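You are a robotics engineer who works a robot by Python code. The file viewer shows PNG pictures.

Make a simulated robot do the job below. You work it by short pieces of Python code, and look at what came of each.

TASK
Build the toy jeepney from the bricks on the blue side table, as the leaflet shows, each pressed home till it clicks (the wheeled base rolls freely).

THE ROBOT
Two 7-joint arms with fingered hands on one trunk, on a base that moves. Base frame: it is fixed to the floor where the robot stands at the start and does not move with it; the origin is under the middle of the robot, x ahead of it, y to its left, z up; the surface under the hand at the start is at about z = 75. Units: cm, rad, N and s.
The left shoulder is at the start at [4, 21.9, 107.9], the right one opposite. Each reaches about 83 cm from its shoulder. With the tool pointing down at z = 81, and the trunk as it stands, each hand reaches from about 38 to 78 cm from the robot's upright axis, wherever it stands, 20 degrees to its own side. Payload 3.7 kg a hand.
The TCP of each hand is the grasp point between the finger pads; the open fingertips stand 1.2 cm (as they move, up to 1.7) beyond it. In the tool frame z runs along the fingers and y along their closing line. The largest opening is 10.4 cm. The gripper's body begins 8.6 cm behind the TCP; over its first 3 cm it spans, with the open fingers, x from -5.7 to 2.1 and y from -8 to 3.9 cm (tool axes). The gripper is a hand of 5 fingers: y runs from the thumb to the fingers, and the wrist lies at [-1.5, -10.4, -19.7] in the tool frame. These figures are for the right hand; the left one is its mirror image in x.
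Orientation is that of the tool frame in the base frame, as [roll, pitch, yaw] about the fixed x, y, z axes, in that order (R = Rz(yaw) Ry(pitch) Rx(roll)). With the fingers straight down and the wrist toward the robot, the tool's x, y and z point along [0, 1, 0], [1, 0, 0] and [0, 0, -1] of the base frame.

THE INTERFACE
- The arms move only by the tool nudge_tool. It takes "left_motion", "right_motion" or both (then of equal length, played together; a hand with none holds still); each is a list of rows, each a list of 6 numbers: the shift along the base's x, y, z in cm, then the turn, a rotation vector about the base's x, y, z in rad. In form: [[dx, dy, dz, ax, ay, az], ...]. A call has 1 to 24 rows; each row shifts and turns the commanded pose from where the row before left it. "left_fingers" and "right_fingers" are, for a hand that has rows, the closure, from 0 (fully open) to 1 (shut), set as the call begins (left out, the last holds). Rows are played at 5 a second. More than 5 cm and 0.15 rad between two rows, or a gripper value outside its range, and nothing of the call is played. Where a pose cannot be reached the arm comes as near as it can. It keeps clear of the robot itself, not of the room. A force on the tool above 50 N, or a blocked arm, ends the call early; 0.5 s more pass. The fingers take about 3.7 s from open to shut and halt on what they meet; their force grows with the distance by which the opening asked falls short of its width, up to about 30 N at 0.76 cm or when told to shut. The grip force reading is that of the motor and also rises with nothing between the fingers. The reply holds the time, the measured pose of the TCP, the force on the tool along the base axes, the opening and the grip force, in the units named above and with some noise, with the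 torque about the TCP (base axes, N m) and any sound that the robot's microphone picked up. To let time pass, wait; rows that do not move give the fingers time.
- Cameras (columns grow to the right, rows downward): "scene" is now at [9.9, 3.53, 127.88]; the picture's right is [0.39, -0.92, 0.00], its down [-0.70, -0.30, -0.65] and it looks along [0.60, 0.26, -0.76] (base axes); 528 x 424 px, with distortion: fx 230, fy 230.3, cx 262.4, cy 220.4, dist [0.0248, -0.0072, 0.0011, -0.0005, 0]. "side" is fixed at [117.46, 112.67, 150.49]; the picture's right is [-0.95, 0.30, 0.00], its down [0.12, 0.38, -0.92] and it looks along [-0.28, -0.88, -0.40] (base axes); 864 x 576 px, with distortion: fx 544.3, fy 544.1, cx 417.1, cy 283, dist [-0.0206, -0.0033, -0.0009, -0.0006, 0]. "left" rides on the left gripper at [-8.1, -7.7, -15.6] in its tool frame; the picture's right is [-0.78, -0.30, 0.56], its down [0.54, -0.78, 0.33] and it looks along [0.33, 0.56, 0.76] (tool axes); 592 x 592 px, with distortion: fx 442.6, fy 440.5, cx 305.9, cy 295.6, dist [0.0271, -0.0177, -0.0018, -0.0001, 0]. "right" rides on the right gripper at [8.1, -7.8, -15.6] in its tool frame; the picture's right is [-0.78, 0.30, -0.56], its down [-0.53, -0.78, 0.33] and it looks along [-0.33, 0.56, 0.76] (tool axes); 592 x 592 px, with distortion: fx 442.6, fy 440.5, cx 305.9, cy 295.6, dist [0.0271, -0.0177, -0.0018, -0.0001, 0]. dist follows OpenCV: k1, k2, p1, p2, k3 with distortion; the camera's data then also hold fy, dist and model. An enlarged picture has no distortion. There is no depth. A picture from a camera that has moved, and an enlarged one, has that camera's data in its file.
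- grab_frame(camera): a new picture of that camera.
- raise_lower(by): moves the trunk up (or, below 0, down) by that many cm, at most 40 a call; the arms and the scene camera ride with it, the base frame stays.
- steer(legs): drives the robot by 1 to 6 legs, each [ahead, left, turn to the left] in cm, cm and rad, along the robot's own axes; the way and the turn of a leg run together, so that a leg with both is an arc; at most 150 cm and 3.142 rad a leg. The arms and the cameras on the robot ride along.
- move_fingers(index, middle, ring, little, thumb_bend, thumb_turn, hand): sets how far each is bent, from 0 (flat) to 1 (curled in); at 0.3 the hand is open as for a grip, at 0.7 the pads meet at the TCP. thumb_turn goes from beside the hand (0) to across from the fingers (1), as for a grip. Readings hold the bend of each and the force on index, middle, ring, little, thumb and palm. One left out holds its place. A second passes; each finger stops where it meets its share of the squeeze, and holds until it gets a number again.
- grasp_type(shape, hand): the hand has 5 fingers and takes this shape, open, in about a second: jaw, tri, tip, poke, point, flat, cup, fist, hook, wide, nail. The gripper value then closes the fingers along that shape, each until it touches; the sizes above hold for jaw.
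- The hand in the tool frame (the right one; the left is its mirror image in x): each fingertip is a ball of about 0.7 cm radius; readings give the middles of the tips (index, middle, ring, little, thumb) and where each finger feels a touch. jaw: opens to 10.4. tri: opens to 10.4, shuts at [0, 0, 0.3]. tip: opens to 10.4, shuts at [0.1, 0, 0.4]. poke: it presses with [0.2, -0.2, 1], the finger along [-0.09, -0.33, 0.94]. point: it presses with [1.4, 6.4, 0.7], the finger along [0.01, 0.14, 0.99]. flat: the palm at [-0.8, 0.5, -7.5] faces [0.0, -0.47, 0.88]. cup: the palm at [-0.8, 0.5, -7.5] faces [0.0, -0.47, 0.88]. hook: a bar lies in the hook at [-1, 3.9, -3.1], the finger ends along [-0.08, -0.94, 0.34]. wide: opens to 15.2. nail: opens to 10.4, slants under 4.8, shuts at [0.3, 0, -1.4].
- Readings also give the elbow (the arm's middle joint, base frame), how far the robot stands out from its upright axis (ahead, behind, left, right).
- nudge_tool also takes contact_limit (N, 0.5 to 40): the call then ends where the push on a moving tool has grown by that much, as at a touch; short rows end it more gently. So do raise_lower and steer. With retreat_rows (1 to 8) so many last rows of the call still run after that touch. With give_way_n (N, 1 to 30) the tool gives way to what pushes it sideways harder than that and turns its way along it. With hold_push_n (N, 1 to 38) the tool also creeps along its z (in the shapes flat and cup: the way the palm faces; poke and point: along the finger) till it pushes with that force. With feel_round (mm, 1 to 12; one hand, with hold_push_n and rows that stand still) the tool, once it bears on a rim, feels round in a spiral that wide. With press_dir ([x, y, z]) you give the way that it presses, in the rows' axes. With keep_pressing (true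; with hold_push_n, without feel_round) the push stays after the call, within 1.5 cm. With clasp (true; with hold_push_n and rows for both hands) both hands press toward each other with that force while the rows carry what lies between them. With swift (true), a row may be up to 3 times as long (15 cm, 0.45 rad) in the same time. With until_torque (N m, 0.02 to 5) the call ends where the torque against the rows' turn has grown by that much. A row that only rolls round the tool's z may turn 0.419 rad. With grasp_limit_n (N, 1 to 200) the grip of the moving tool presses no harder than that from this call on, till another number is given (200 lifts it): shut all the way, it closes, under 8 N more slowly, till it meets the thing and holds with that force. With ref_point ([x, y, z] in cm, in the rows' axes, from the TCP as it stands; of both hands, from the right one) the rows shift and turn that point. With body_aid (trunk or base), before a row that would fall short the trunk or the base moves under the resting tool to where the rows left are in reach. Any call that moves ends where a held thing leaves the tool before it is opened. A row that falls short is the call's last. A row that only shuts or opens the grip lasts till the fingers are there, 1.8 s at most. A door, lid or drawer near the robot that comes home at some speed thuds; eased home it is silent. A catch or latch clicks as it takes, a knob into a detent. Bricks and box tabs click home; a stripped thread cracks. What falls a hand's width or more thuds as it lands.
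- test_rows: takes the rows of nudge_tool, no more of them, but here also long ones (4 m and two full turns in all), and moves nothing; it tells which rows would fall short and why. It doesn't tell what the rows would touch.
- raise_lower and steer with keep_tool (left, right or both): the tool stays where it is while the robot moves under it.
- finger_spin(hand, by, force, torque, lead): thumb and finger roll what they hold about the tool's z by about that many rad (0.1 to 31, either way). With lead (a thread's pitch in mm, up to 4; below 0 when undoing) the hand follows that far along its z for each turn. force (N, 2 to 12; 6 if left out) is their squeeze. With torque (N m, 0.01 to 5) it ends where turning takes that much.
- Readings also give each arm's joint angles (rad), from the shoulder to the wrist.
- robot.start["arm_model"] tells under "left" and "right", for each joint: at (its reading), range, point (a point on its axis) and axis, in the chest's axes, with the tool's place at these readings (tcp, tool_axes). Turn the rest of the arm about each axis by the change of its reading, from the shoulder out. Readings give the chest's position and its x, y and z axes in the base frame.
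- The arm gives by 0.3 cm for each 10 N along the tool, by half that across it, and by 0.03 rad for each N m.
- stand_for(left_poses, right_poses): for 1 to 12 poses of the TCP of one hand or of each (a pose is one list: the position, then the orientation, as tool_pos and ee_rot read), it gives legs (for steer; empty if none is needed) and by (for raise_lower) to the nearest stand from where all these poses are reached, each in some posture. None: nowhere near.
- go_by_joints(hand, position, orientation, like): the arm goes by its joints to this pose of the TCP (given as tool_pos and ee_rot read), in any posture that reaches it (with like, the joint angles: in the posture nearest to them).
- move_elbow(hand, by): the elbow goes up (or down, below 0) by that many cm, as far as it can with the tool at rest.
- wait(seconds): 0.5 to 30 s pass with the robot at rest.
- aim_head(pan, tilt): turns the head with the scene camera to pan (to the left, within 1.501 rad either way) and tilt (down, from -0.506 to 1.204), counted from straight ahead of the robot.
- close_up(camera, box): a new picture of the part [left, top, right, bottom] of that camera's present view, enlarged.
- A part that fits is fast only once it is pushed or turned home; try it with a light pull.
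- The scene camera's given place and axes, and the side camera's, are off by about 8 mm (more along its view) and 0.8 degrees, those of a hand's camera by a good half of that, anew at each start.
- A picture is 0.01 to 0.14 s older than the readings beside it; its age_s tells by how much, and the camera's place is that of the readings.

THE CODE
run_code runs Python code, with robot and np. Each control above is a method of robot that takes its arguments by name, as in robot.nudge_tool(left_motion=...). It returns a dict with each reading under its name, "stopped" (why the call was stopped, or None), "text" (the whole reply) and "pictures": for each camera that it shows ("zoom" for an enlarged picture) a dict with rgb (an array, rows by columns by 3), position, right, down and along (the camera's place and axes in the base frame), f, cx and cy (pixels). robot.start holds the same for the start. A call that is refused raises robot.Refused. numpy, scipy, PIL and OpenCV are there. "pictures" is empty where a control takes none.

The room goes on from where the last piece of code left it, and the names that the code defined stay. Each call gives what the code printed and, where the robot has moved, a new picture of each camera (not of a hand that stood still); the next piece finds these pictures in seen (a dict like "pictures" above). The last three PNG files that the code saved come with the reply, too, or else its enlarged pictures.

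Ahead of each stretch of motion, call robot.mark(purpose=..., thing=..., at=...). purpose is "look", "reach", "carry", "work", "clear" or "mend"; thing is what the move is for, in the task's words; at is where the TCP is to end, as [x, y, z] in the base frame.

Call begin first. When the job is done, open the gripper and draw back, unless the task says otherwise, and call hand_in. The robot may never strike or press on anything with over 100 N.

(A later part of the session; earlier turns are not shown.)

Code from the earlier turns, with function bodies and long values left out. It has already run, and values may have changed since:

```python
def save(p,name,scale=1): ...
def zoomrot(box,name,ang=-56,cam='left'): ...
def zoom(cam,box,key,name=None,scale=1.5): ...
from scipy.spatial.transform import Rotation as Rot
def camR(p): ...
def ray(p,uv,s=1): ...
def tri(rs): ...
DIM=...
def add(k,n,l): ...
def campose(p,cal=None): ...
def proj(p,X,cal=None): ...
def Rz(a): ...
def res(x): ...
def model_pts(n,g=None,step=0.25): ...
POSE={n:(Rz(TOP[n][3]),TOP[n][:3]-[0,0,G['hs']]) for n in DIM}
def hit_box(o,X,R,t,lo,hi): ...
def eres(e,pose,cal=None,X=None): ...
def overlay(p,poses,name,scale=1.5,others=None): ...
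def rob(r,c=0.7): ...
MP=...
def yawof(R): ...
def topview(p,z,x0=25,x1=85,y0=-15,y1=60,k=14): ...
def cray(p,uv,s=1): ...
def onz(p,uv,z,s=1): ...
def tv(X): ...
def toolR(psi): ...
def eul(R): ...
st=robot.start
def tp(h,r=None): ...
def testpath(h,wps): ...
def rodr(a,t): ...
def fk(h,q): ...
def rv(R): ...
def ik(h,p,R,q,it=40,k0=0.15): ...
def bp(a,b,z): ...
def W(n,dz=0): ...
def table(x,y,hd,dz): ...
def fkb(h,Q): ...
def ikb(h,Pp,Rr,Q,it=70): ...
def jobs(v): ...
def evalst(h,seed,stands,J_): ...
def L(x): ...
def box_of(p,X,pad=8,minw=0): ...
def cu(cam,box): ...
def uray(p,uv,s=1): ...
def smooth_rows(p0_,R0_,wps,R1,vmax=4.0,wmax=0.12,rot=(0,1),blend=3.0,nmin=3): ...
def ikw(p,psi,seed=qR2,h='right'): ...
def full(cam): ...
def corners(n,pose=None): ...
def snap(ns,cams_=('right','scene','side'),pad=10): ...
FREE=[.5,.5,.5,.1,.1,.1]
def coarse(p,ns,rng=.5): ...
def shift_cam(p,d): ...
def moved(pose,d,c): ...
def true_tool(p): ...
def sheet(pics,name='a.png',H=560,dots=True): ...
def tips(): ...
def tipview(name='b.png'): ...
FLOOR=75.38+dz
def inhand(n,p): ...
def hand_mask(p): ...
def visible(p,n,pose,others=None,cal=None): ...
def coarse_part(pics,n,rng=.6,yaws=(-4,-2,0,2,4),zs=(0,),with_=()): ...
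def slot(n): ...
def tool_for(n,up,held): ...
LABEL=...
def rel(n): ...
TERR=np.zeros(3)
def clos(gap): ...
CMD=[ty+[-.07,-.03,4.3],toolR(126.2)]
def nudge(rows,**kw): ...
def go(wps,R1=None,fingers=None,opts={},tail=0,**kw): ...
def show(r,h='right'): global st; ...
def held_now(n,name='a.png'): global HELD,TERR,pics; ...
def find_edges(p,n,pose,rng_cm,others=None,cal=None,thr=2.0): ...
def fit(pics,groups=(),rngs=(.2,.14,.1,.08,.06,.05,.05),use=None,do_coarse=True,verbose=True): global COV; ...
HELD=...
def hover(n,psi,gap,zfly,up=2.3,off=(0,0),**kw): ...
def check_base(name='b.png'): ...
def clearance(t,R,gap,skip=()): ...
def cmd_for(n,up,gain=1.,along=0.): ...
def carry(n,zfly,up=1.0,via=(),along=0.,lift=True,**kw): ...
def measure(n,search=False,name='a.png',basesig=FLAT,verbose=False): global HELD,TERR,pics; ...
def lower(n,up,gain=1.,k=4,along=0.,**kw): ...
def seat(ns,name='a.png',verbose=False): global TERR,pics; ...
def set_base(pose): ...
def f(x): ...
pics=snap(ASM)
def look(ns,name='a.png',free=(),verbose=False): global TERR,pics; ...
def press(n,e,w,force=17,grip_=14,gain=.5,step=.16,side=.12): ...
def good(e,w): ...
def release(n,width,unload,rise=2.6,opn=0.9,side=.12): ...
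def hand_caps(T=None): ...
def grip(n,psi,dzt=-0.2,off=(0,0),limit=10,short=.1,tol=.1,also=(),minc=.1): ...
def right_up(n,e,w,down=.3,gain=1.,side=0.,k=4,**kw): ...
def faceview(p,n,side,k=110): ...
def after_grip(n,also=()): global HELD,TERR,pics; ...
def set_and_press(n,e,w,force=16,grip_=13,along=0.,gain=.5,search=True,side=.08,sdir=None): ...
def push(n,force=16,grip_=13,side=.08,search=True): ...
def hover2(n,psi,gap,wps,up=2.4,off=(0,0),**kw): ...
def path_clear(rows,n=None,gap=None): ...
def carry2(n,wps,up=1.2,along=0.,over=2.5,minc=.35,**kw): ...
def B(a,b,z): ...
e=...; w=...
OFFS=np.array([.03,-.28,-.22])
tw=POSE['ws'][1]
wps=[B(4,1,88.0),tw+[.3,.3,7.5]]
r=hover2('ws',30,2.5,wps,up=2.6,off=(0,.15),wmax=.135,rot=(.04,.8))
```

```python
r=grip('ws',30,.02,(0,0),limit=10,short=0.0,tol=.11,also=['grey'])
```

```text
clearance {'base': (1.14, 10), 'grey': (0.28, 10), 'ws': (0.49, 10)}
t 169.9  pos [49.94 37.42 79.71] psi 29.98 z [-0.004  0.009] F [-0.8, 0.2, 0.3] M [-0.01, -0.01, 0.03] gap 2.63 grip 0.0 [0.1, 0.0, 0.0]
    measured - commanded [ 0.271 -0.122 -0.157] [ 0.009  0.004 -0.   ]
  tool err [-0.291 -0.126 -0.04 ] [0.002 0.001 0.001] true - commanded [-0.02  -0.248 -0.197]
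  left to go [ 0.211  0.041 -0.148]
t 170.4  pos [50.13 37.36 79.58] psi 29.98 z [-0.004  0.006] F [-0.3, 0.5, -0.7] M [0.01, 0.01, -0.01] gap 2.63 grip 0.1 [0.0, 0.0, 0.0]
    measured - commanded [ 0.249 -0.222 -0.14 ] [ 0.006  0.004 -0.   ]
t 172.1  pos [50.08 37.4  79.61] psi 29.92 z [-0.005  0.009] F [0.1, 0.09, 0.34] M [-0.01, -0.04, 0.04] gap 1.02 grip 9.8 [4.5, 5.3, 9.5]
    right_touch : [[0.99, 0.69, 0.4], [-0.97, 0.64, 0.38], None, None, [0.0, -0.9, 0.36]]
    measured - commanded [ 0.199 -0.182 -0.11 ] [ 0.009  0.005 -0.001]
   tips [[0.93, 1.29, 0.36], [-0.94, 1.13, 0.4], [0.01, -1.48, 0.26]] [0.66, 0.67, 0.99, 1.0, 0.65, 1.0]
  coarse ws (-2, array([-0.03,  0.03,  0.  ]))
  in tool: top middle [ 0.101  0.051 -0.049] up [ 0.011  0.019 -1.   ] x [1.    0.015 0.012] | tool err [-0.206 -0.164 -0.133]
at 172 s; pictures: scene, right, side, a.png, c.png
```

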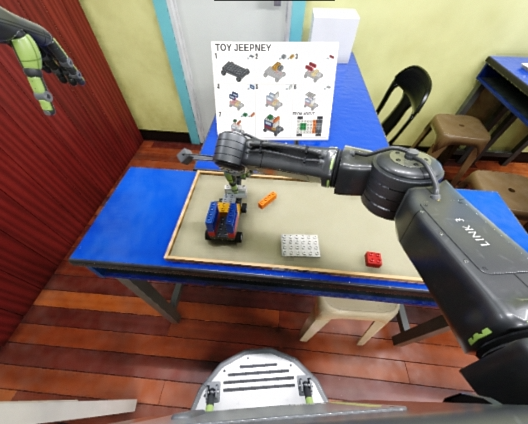

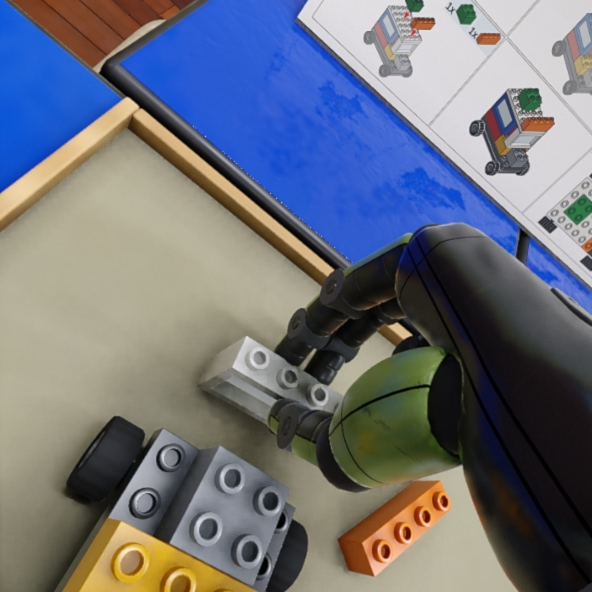

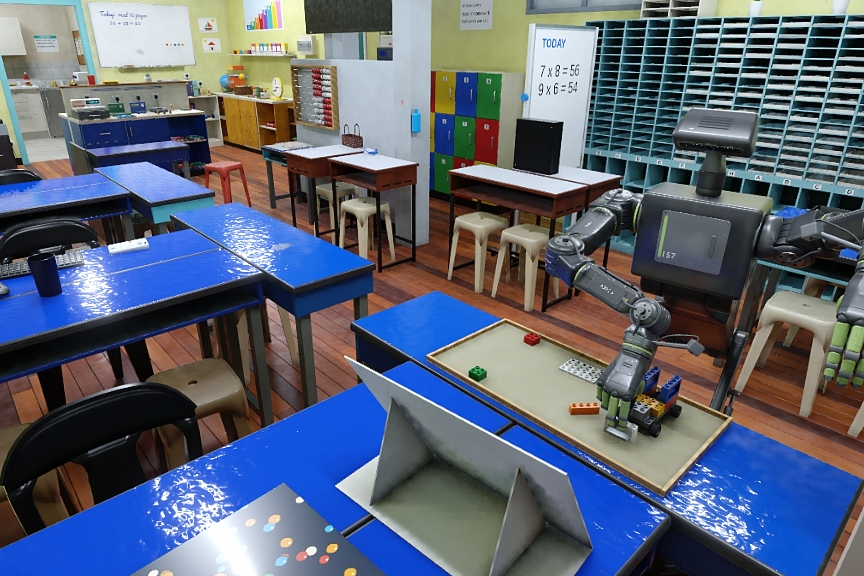

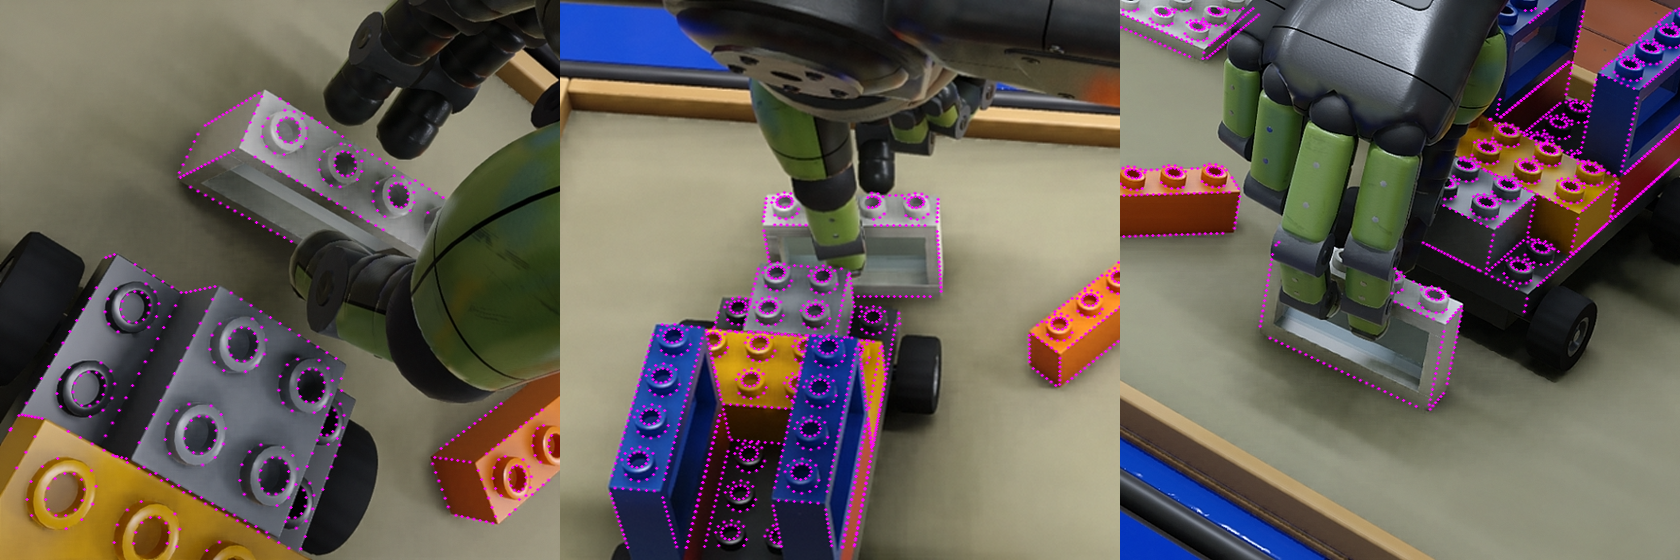

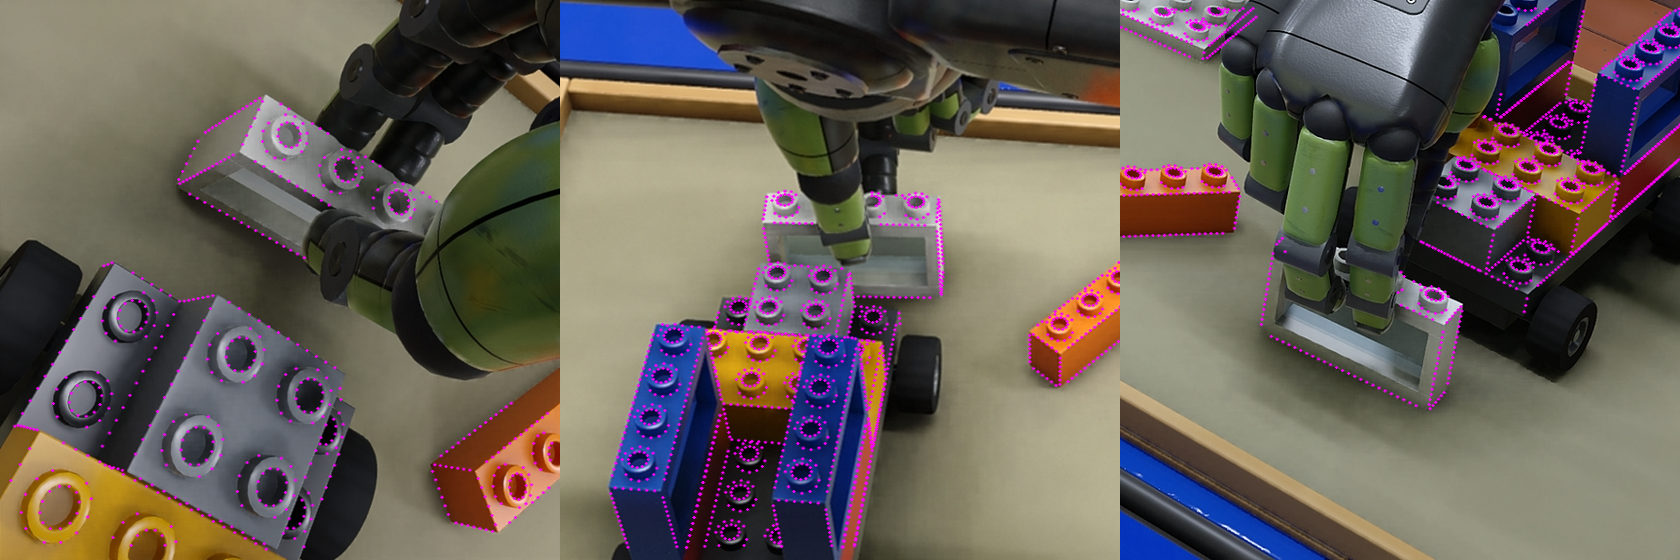

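```python
r=carry2('ws',[CMD[0]+[0,0,8.0]],over=1.8,vmax=2.0,blend=2.5,rot=(.2,.85));tips()
if not r['stopped']: e,w=measure('ws',True)
```

```text
12 rows; way {'hand-grey': (0.81, 0), 'hand-blueL': (1.19, 11), 'grey': (0.78, 11), 'yellow': (0.78, 11), 'hand-blueR': (1.37, 11)} place {'blueL': (0.78, 10), 'blueR': (1.02, 10)}
t 175.0  pos [42.22 34.77 85.93] psi 26.02 z [0.008 0.01 ] F [-0.1, -0.1, -0.1] M [0.02, 0.02, 0.01] gap 1.02 grip 10.5 [4.3, 5.8, 10.2]
    right_touch : [[0.86, 0.7, 0.39], [-0.83, 0.56, 0.43], None, None, [-0.02, -0.87, 0.33]]
    measured - commanded [ 0.066 -0.19  -0.087] [0.002 0.009 0.002]
   tips [[0.93, 1.29, 0.36], [-0.83, 1.1, 0.37], [0.01, -1.48, 0.26]] [0.66, 0.67, 1.0, 1.0, 0.65, 1.0]
  coarse base (0, array([0.02, 0.02, 0.  ]))
  coarse ws (1.5, array([ 0.12, -0.12, -0.15]))
  in tool: top middle [-0.06   0.046  0.037] up [ 0.011  0.023 -1.   ] x [1.    0.016 0.011] | tool err [-0.229 -0.04  -0.077]
  ws off its place (along, across, up) [-0.125 -0.011  1.191] turn deg [-0.322  0.484  0.164] | base [39.968 33.712 78.866] 24.96
at 175 s; pictures: scene, right, side, a.png
```

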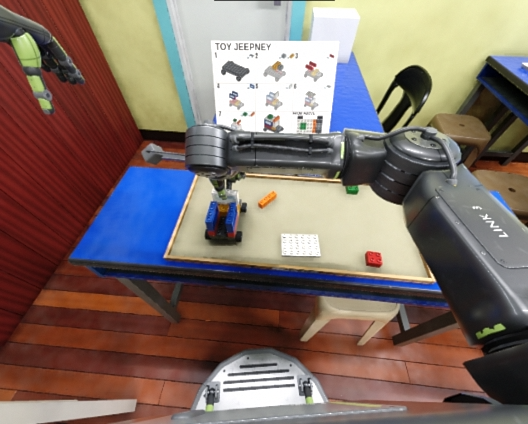

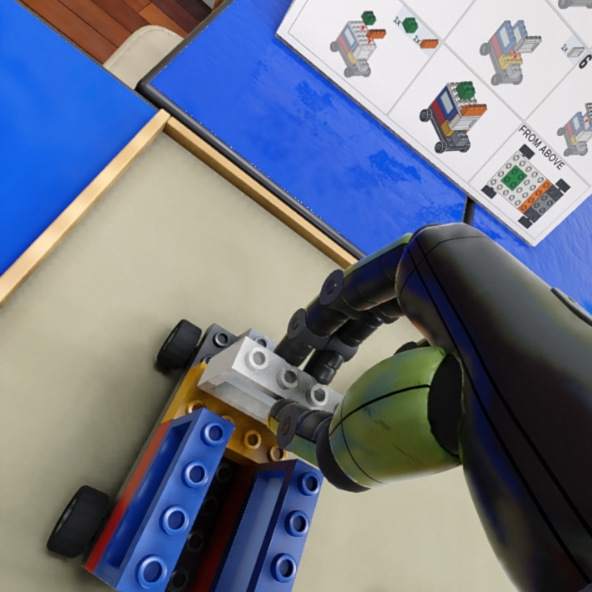

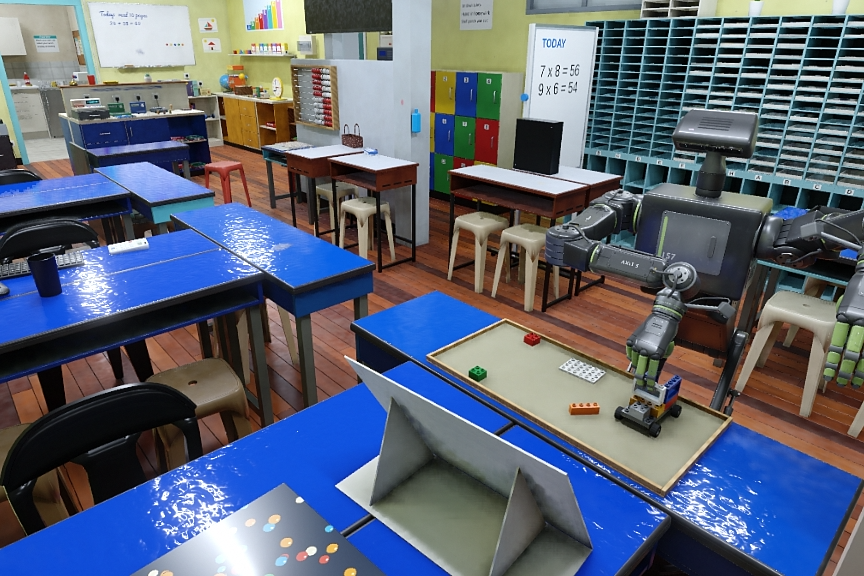

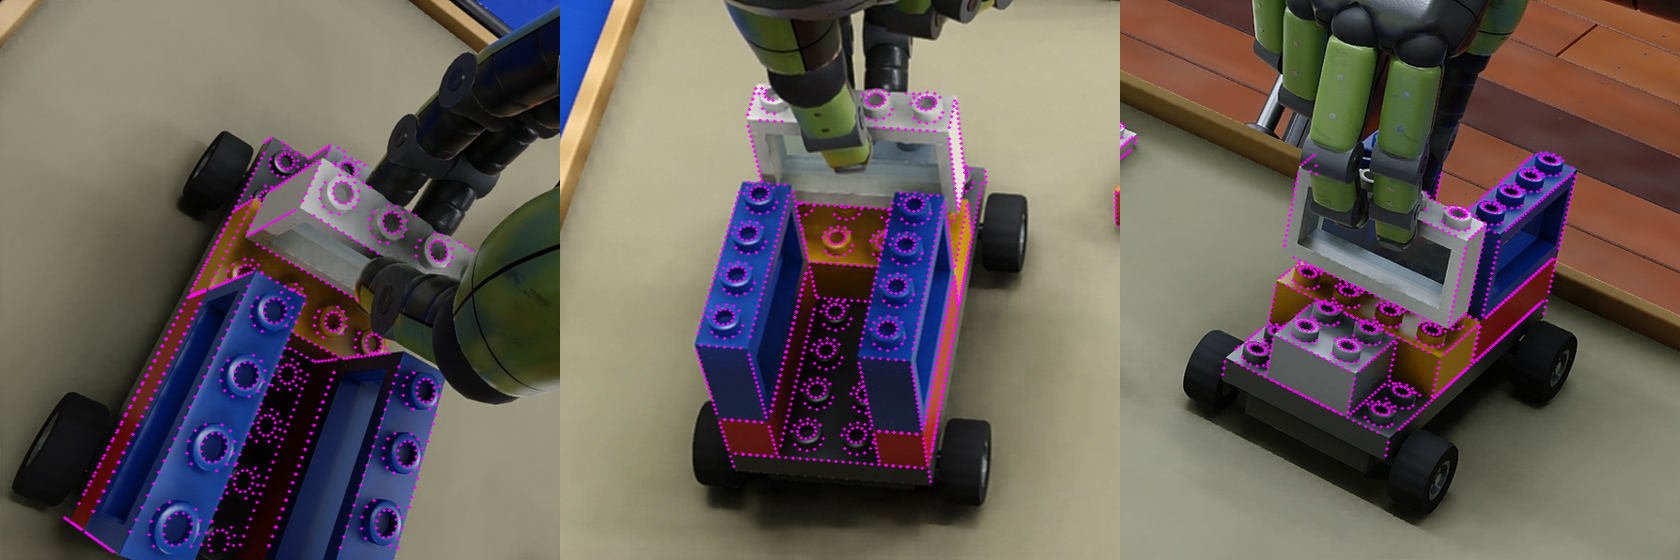

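```python
r=lower('ws',.56,gain=.7);e,w=measure('ws',True)
if good(e,w):
    e,w=set_and_press('ws',e,w,force=6,side=.05)
    if np.degrees(np.abs(w)).max()<2 and st.get('right_mean force',[0,0,0])[2]>5 and 'heard' not in st: e,w=push('ws',7,13,.05)
```

```text
t 176.1  pos [42.3  34.81 85.19] psi 26.02 z [0.014 0.014] F [0.6, -1.4, 0.9] M [0.0, 0.0, 0.0] gap 1.12 grip 10.2 [4.5, 5.2, 9.6]
    right_touch : [[0.91, 0.72, 0.29], [-0.78, 0.6, 0.29], None, None, [0.13, -0.88, 0.37]]
    measured - commanded [ 0.052 -0.19  -0.196] [-0.001  0.006  0.004]
  coarse base (0, array([0.02, 0.02, 0.  ]))
  coarse ws (-1.5, array([-0.18,  0.  ,  0.  ]))
  in tool: top middle [ 0.027 -0.073  0.053] up [ 0.019  0.033 -0.999] x [0.999 0.038 0.021] | tool err [-0.068 -0.032  0.049]
  ws off its place (along, across, up) [-0.007 -0.015  0.561] turn deg [-0.774  0.528 -1.138] | base [39.965 33.711 78.866] 24.96
t 177.2  pos [42.47 34.87 84.91] psi 26.37 z [0.019 0.027] F [-0.5, -0.3, 2.0] M [0.0, 0.04, -0.01] gap 1.17 grip 9.6 [4.8, 5.2, 10.0]
    right_touch : [[0.88, 0.58, 0.31], [-0.86, 0.62, 0.37], None, None, [-0.02, -1.01, 0.33]]
    measured - commanded [ 0.228 -0.116 -0.115] [ 0.004  0.003 -0.   ]
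  coarse base (0, array([0.08, 0.02, 0.  ]))
  coarse ws (0, array([0.  , 0.  , 0.15]))
  in tool: top middle [ 0.059 -0.064 -0.1  ] up [ 0.013  0.01  -1.   ] x [1.    0.023 0.013] | tool err [-0.243 -0.175 -0.04 ]
  ws off its place (along, across, up) [0.001 0.002 0.345] turn deg [ 0.127 -1.165  0.028] | base [40.03  33.74  78.866] 24.96
t 178.4  pos [42.5  34.83 84.8 ] psi 26.43 z [0.022 0.027] F [-0.09, 0.32, 8.98] M [0.02, 0.01, 0.0] gap 1.07 grip 12.9 [6.7, 7.6, 14.0]
    right_touch : [[0.84, 0.74, 0.37], [-0.94, 0.63, 0.29], None, None, [0.02, -0.87, 0.27]]
    measured - commanded [ 0.285 -0.143  0.362] [ 0.005 -0.005  0.001]
  coarse base (0, array([0.08, 0.02, 0.  ]))
  coarse ws (0, array([ 0.  , -0.06,  0.15]))
  in tool: top middle [ 0.005 -0.058 -0.202] up [ 0.009  0.014 -1.   ] x [1.    0.026 0.009] | tool err [-0.217 -0.057 -0.095]
  ws off its place (along, across, up) [0.    0.007 0.282] turn deg [ 0.334 -1.11  -0.049] | base [40.106 33.776 78.866] 24.97
t 179.7  pos [42.46 34.77 84.45] psi 26.48 z [0.015 0.029] F [0.51, -0.73, 14.52] M [-0.01, 0.03, 0.0] gap 1.07 grip 12.9 [6.9, 8.1, 15.0]
    right_touch : [[0.94, 0.68, 0.27], [-0.81, 0.61, 0.3], None, None, [0.01, -0.95, 0.37]]
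    heard : click
    measured - commanded [ 0.274 -0.188  0.664] [ 0.01  -0.002  0.002]
  coarse base (0, array([-0.04, -0.04,  0.  ]))
  coarse ws (0, array([-0.06,  0.12,  0.  ]))
  in tool: top middle [ 0.144 -0.053 -0.23 ] up [ 0.021  0.026 -0.999] x [0.999 0.026 0.022] | tool err [-0.161 -0.114 -0.054]
  ws off its place (along, across, up) [0.003 0.005 0.004] turn deg [-0.047 -0.196  0.006] | base [40.016 33.736 78.865] 24.96
at 180 s; pictures: scene, right, side, a.png
```

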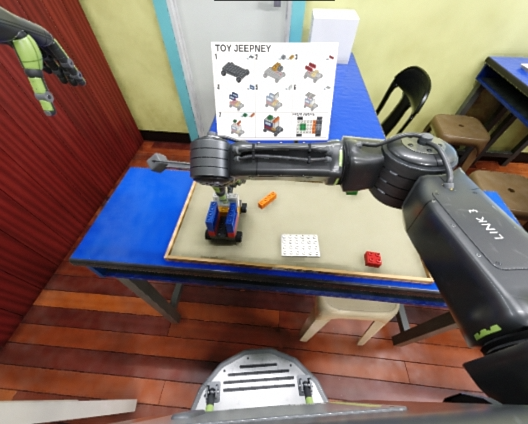

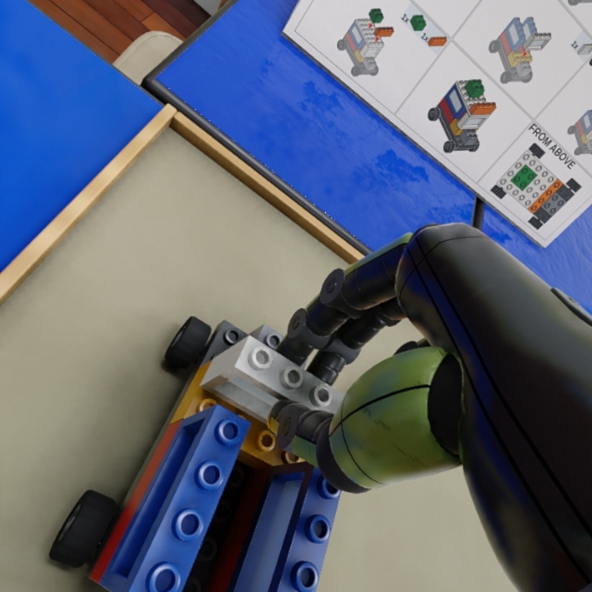

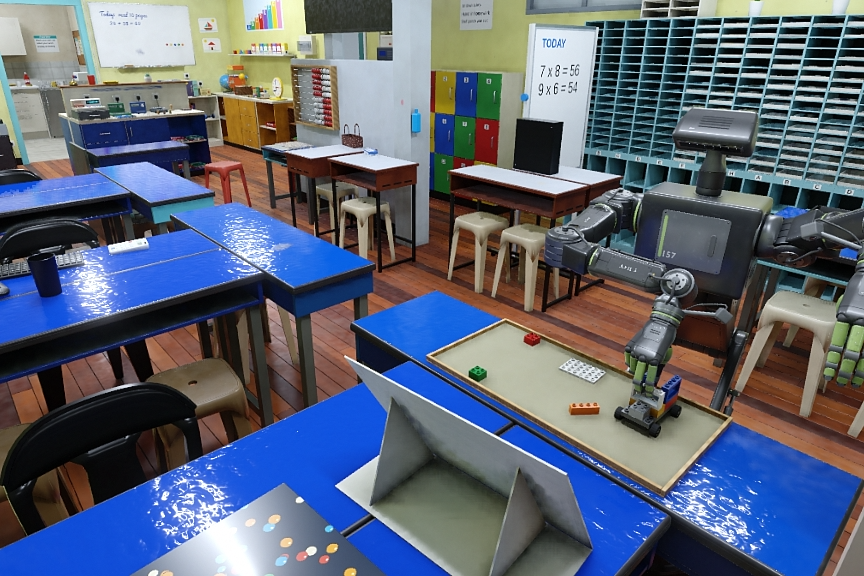

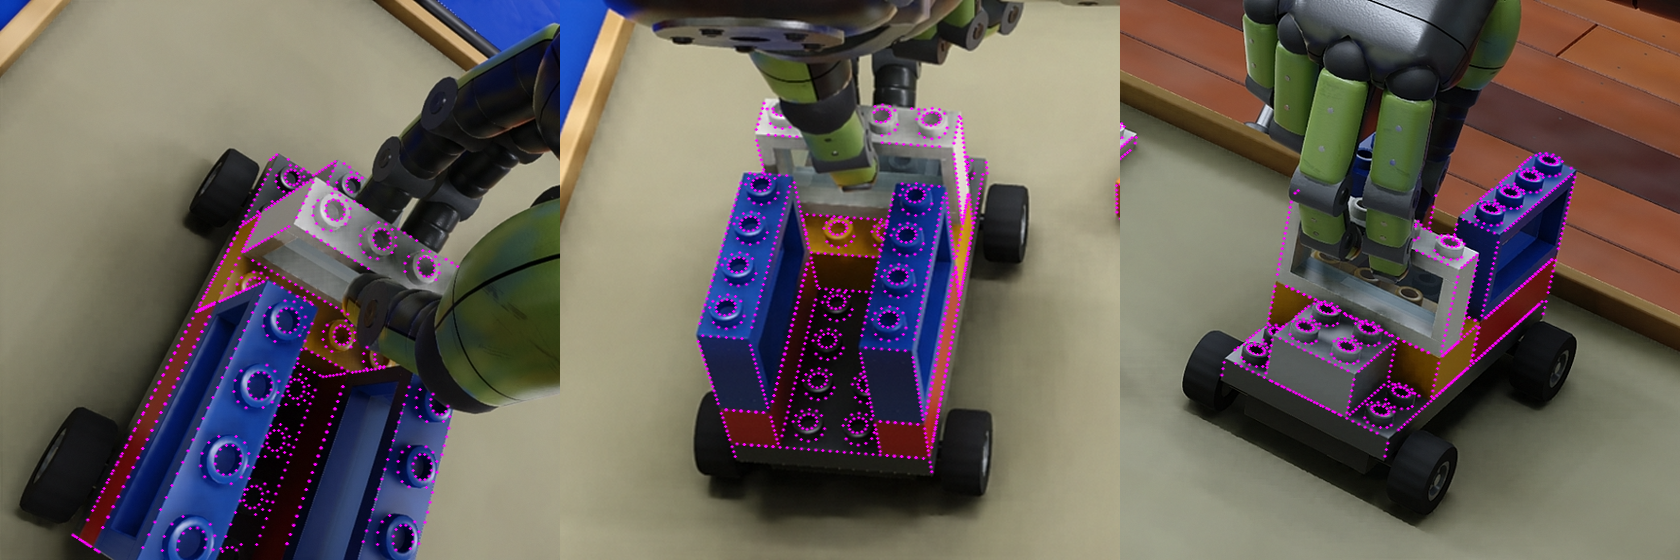

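```python
r=release('ws',1.6,.92,side=.02,opn=.8,rise=2.8)
OFFS=np.array([.03,-.25,-.2]);tr=POSE['roof'][1]
wps=[CMD[0]+[.4,-3,1.0],tr+[0,1.5,9.5]]
print(path_clear(smooth_rows(CMD[0],CMD[1],wps+[tr-OFFS+[0,0,2.6]],toolR(28.66),vmax=2.2),gap=5))
r=hover2('roof',28.66,7.5,wps,up=2.6,off=(-.2,0),vmax=2.2);tips();print(r['right_joint angles'],r['chest position'])
check_base();look(['roof'])
```

```text
t 180.6  pos [42.46 34.89 84.57] psi 26.43 z [0.011 0.024] F [-0.4, 0.1, 1.6] M [-0.01, -0.02, 0.02] gap 1.06 grip 13.1 [6.0, 6.9, 12.9]
    right_touch : [[0.92, 0.58, 0.38], [-0.91, 0.64, 0.34], None, None, [-0.07, -0.96, 0.37]]
    measured - commanded [ 0.274 -0.087 -0.136] [0.005 0.003 0.001]
t 183.3  pos [42.4  34.9  87.16] psi 26.54 z [0.012 0.025] F [0.2, -0.2, -1.0] M [0.0, -0.04, -0.02] gap 2.32 grip 0.1 [0.0, 0.0, 0.0]
    measured - commanded [ 0.214 -0.077 -0.346] [0.006 0.002 0.003]
{'hand-blueL': (1.38, 1), 'hand-roof': (0.88, 15)}
t 186.8  pos [43.69 13.33 78.97] psi 28.60 z [-0.007  0.004] F [0.1, -0.3, -0.4] M [0.01, 0.01, 0.0] gap 7.71 grip 0.0 [0.0, 0.0, 0.0]
    measured - commanded [ 0.176 -0.175 -0.132] [ 0.004  0.007 -0.001]
   tips [[0.91, 4.47, 0.44], [-0.79, 4.49, 0.41], [-0.11, -4.61, 0.33]] [0.41, 0.41, 0.95, 0.96, 0.4, 0.99]
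[1.349, 0.75, -1.691, 2.279, 0.625, -1.522, 1.682] [2.88, 1.48, 107.72]
  coarse base (0, array([-0.04, -0.04,  0.  ]))
  base [39.943 33.698 78.866] 24.983935345457482
  tool err [-0.116 -0.137 -0.066] [-0.     0.001  0.001] true - commanded [ 0.06  -0.312 -0.198]
at 187 s; pictures: scene, right, side, b.png, a.png
```

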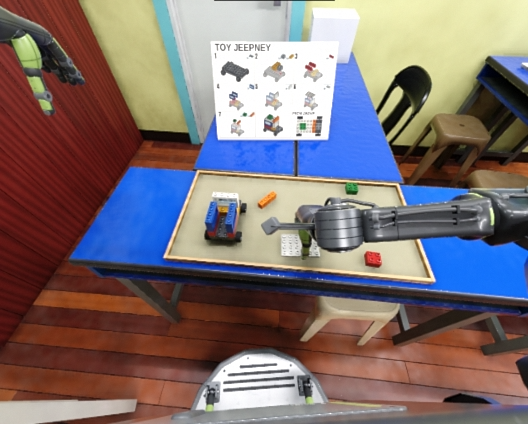

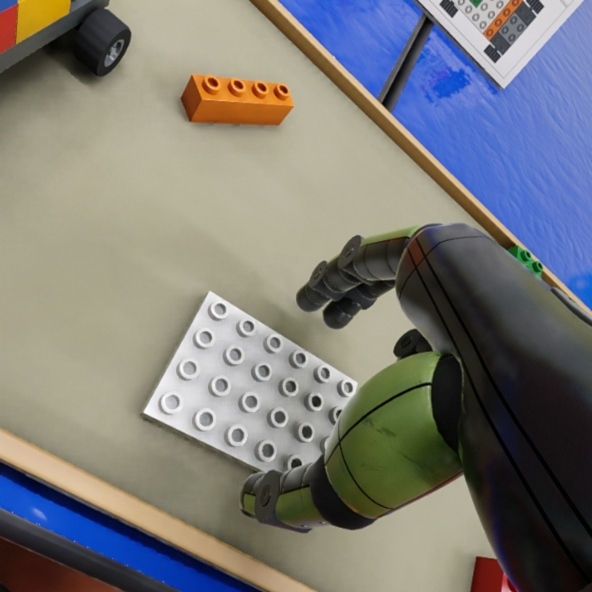

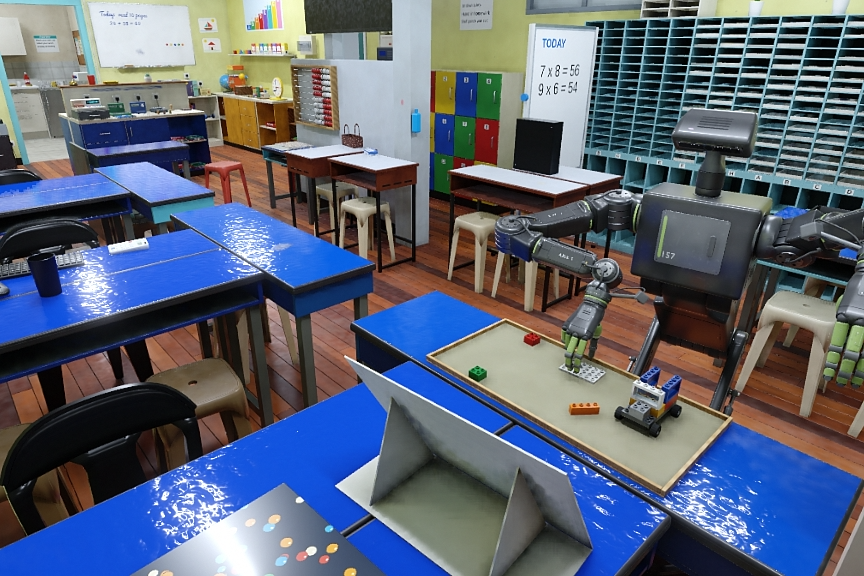

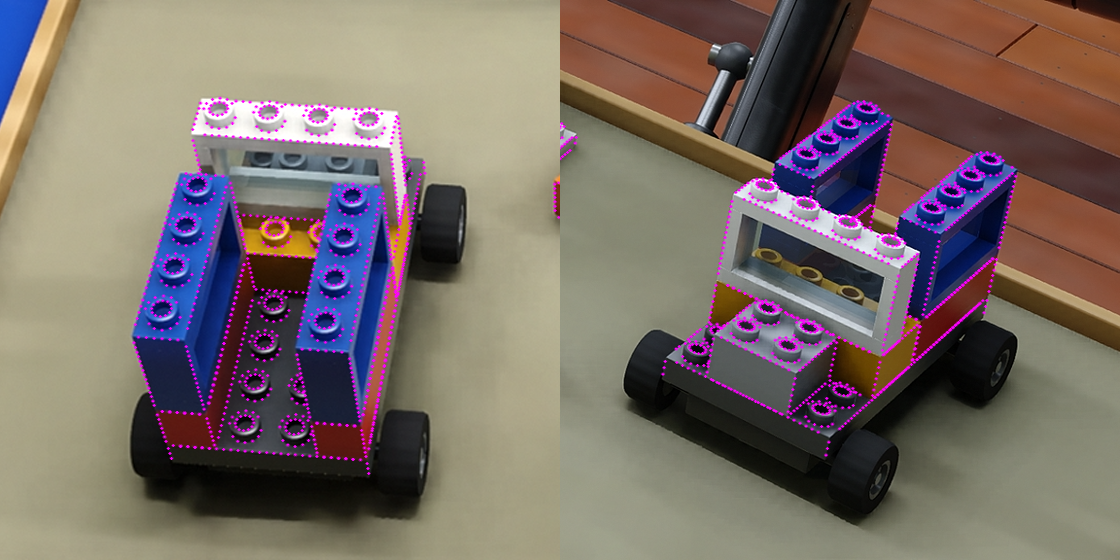

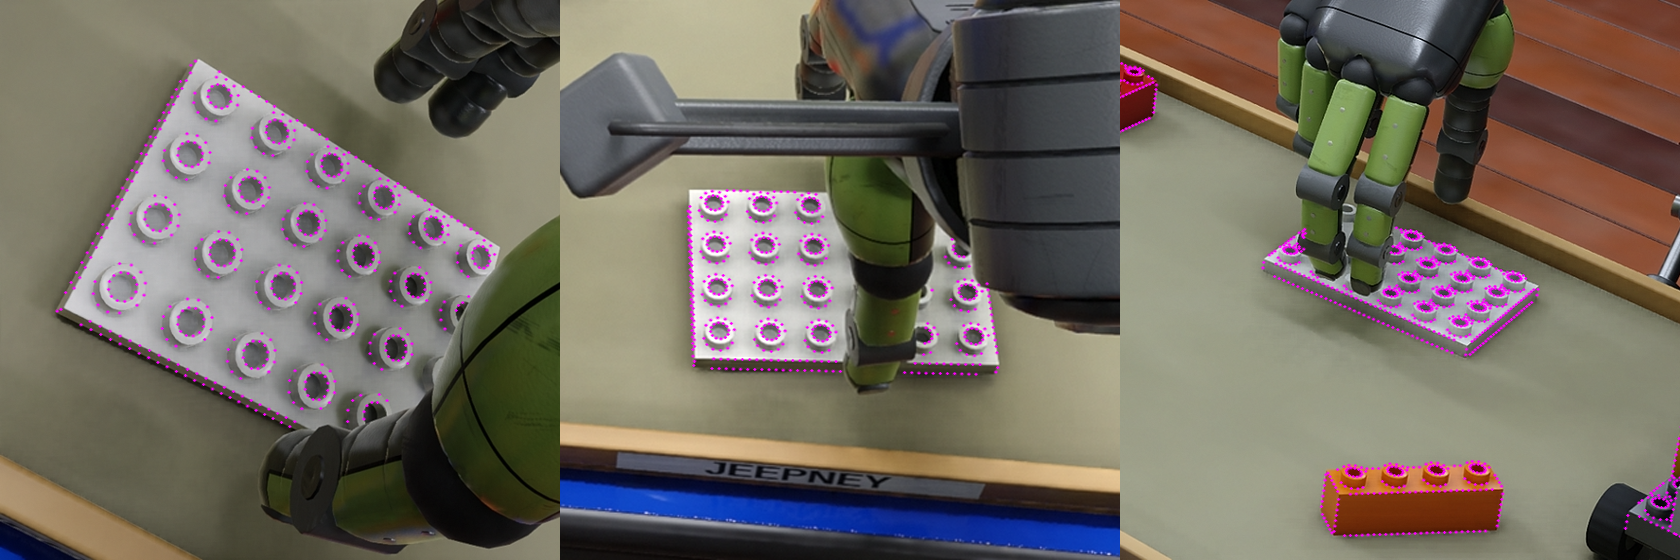

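```python
t=np.r_[(tr+toolR(28.66)@[-.2,.03,0])[:2],FLOOR+.98];d=t-(tp('right')[0]+TERR);print(d)
r=nudge([np.r_[d[:2]*a,d[2]*b,0,0,0] for a,b in zip([.5,.5,0,0,0,0,0,0],[.15,.22,.22,.15,.1,.06,.05,.05])]+[[0]*6]*2);tips()
look(['roof']);print('height over the tray',(tp('right')[0]+TERR)[2]-FLOOR)
```

```text
[-0.004  0.076 -2.264]
t 188.9  pos [43.72 13.46 76.81] psi 28.54 z [-0.003  0.009] F [-0.4, 0.18, 3.61] M [0.04, -0.18, 0.01] gap 7.67 grip 0.1 [0.1, 3.8, 0.0]
    right_touch : [None, [-1.24, 4.49, 1.2], None, None, None]
    measured - commanded [ 0.21  -0.121 -0.028] [ 0.009  0.003 -0.002]
   tips [[0.91, 4.47, 0.44], [-0.75, 4.4, 0.34], [-0.11, -4.61, 0.33]] [0.41, 0.41, 0.95, 0.96, 0.4, 0.99]
  tool err [-0.185 -0.052 -0.075] [ 0.     0.001 -0.   ] true - commanded [ 0.025 -0.173 -0.103]
height over the tray 1.0753405605869233
at 189 s; pictures: scene, right, side, a.png
```

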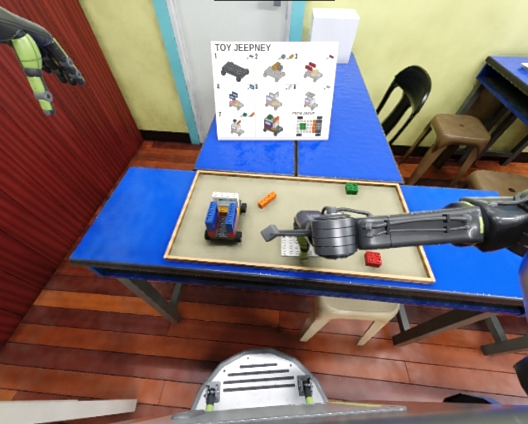

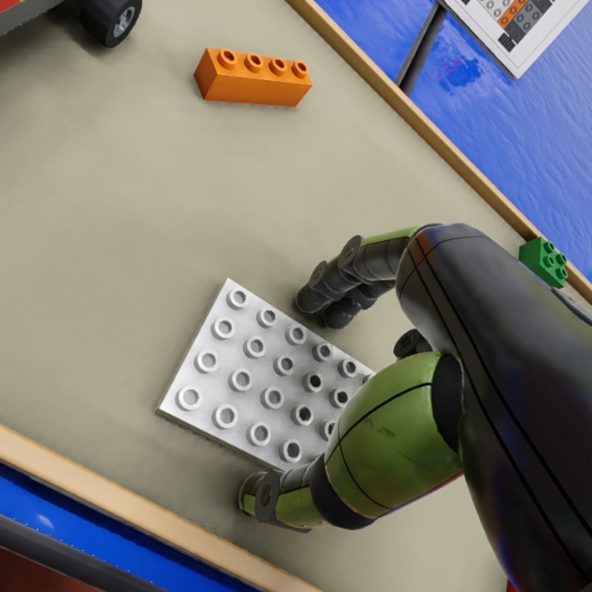

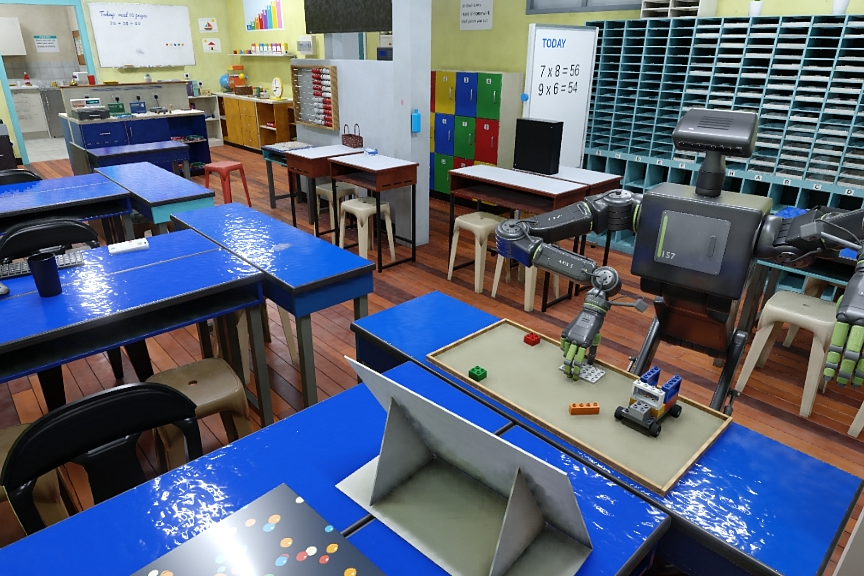

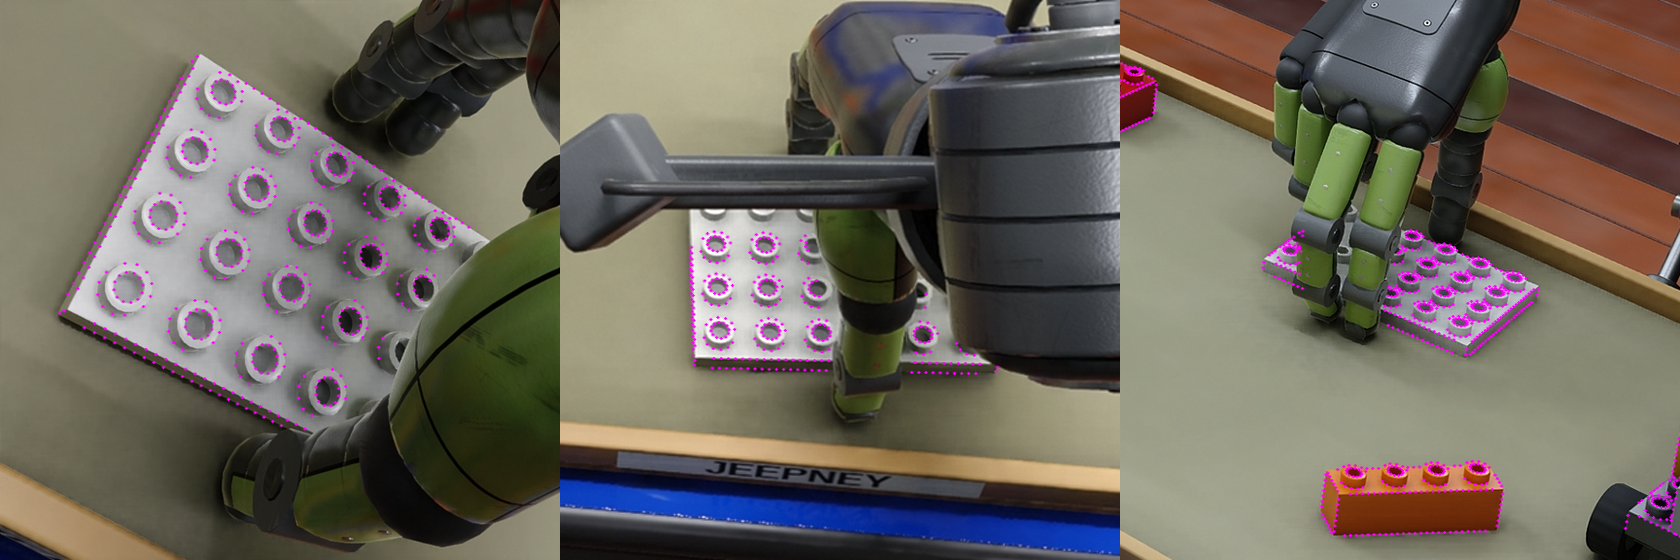

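```python
Rt=tp('right')[1]
r=nudge([np.r_[0,0,-.06,-Rt[:,0]*.013-Rt[:,1]*.008]]+[[0]*6]*8,right_fingers=1.0,grasp_limit_n=7);tips()
after_grip('roof');print(POSE['roof'][1])
```

```text
t 191.0  pos [43.56 13.56 76.94] psi 28.72 z [0.008 0.005] F [-0.58, -0.29, 6.29] M [-0.04, 0.1, 0.04] gap 5.76 grip 5.9 [4.9, 1.5, 8.2]
    right_touch : [[0.91, 2.81, 0.7], [-0.87, 2.8, 0.61], None, None, [0.02, -3.98, 0.65]]
    measured - commanded [ 0.05  -0.021  0.162] [0.006 0.007 0.001]
   tips [[0.79, 3.06, 0.36], [-0.72, 3.23, 0.41], [-0.11, -4.19, 0.22]] [0.51, 0.51, 0.99, 1.0, 0.45, 1.0]
  coarse roof (2, array([-0.39, -0.27,  0.  ]))
  in tool: top middle [-0.061 -0.491  0.525] up [ 0.003  0.011 -1.   ] x [ 1.    -0.023  0.003] | tool err [-0.019  0.012 -0.046]
[43.143 13.286 76.365]
at 191 s; pictures: scene, right, side, c.png
```

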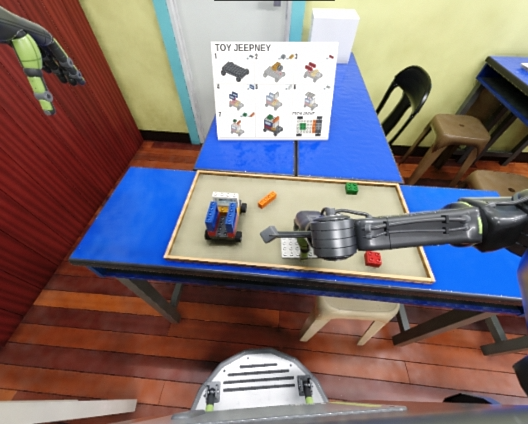

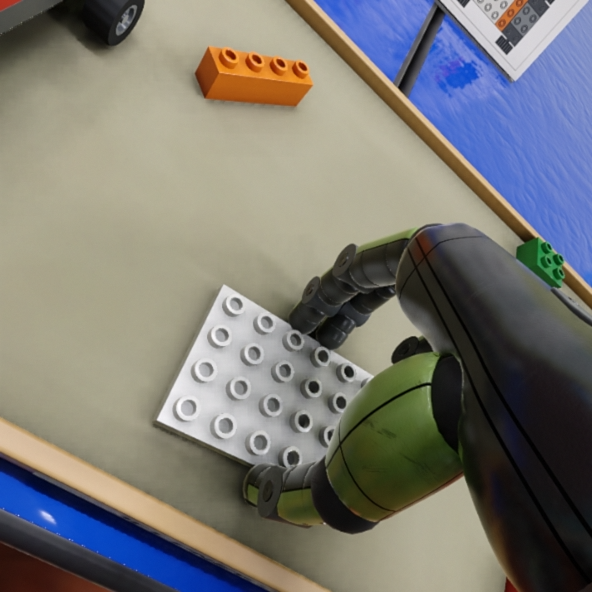

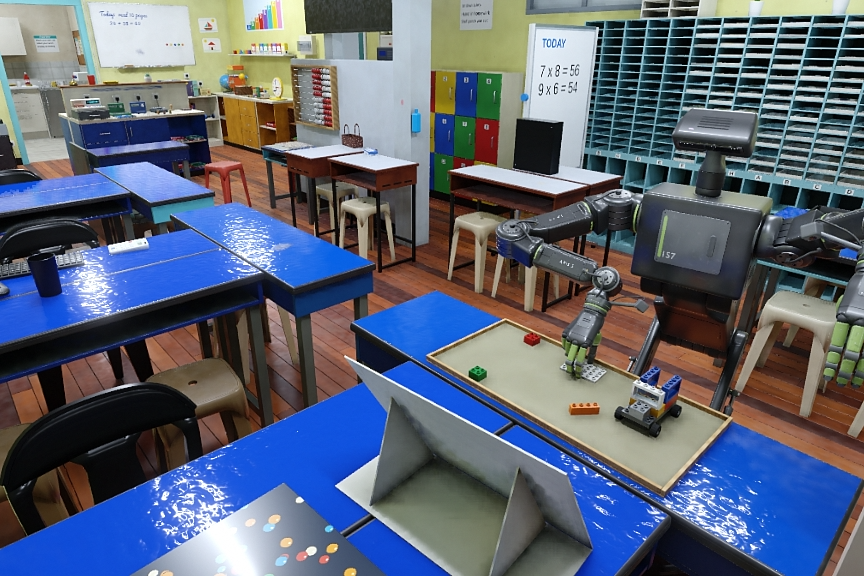

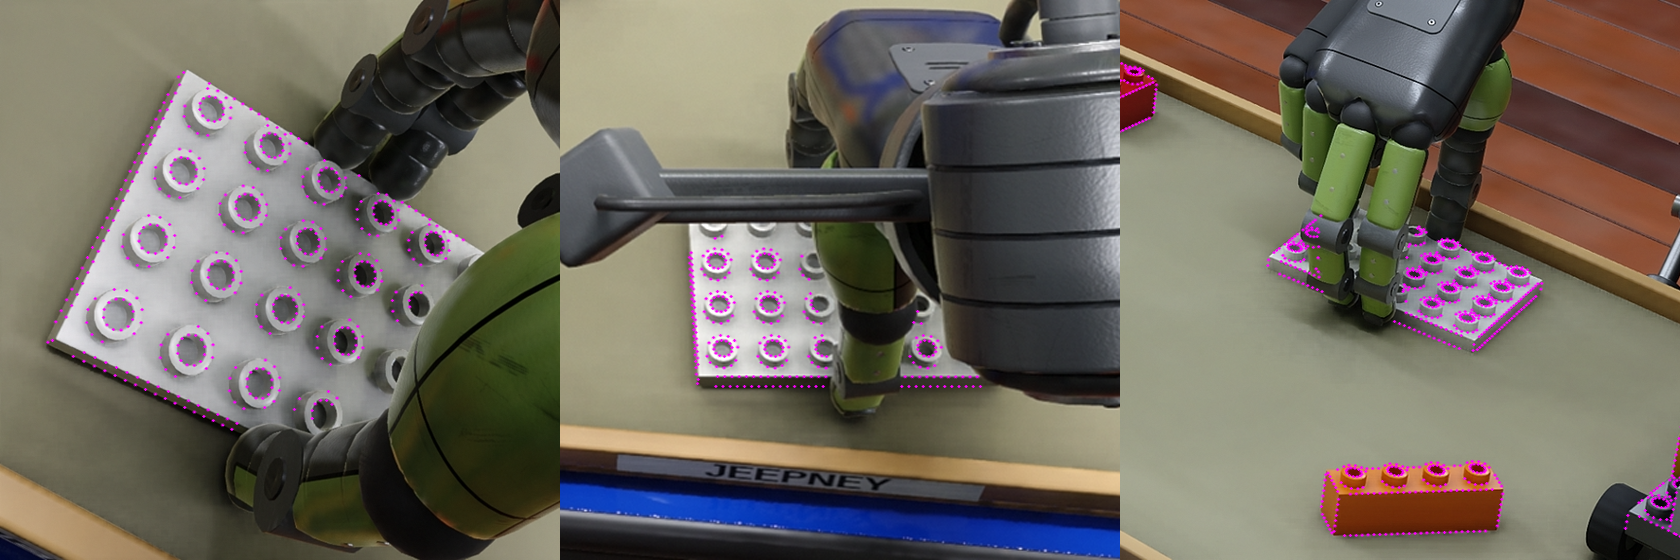

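```python
robot.mark(purpose='carry',thing=LABEL['roof'],at=L(tool_for('roof',0,HELD)[0]))
r=nudge([[0,0,a,0,0,0] for a in(.2,.3,.4,.4,.3)]);tips()
def held_now(n,name='a.png'):
    global HELD,pics,TERR
    t,R=tp('right');POSE[n]=(R@HELD[0],t+TERR+R@HELD[1]);pics=snap([n],pad=30)
    fit(pics[2:],use=[m for m in POSE if m!=n],verbose=False);coarse_part(pics[1:],n,.4,(-4,-2,0,2,4),(-.2,0,.2));fit(pics[:1],verbose=False)
    fit(pics,[([n],FREE)],do_coarse=False,verbose=False);sheet(pics,name);HELD=inhand(n,pics[0]);TERR=true_tool(pics[0])[0]-tp('right')[0]
held_now('roof');print(POSE['roof'][1])
```

```text
t 192.5 STOP stopped in row 5 (right hand): the held thing left the tool; the commanded pose is now the measured one pos [43.78 13.31 78.21] psi 28.60 z [0.011 0.005] F [-0.2, -0.6, -0.3] M [0.0, 0.0, 0.0] gap 3.26 grip 0.1 [0.1, 0.0, 0.0]
   tips [[0.9, 1.89, 0.32], [-0.86, 2.22, 0.29], [-0.02, -2.41, 0.24]] [0.61, 0.59, 0.97, 0.98, 0.57, 1.0]
  coarse roof (0, array([ 0.08,  0.38, -0.2 ]))
  in tool: top middle [ 0.184 -0.382  1.876] up [ 0.001  0.013 -1.   ] x [ 0.999 -0.033  0.   ] | tool err [-0.069 -0.335  0.753]
[43.313 12.958 77.081]
at 193 s; pictures: scene, right, side, a.png
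```

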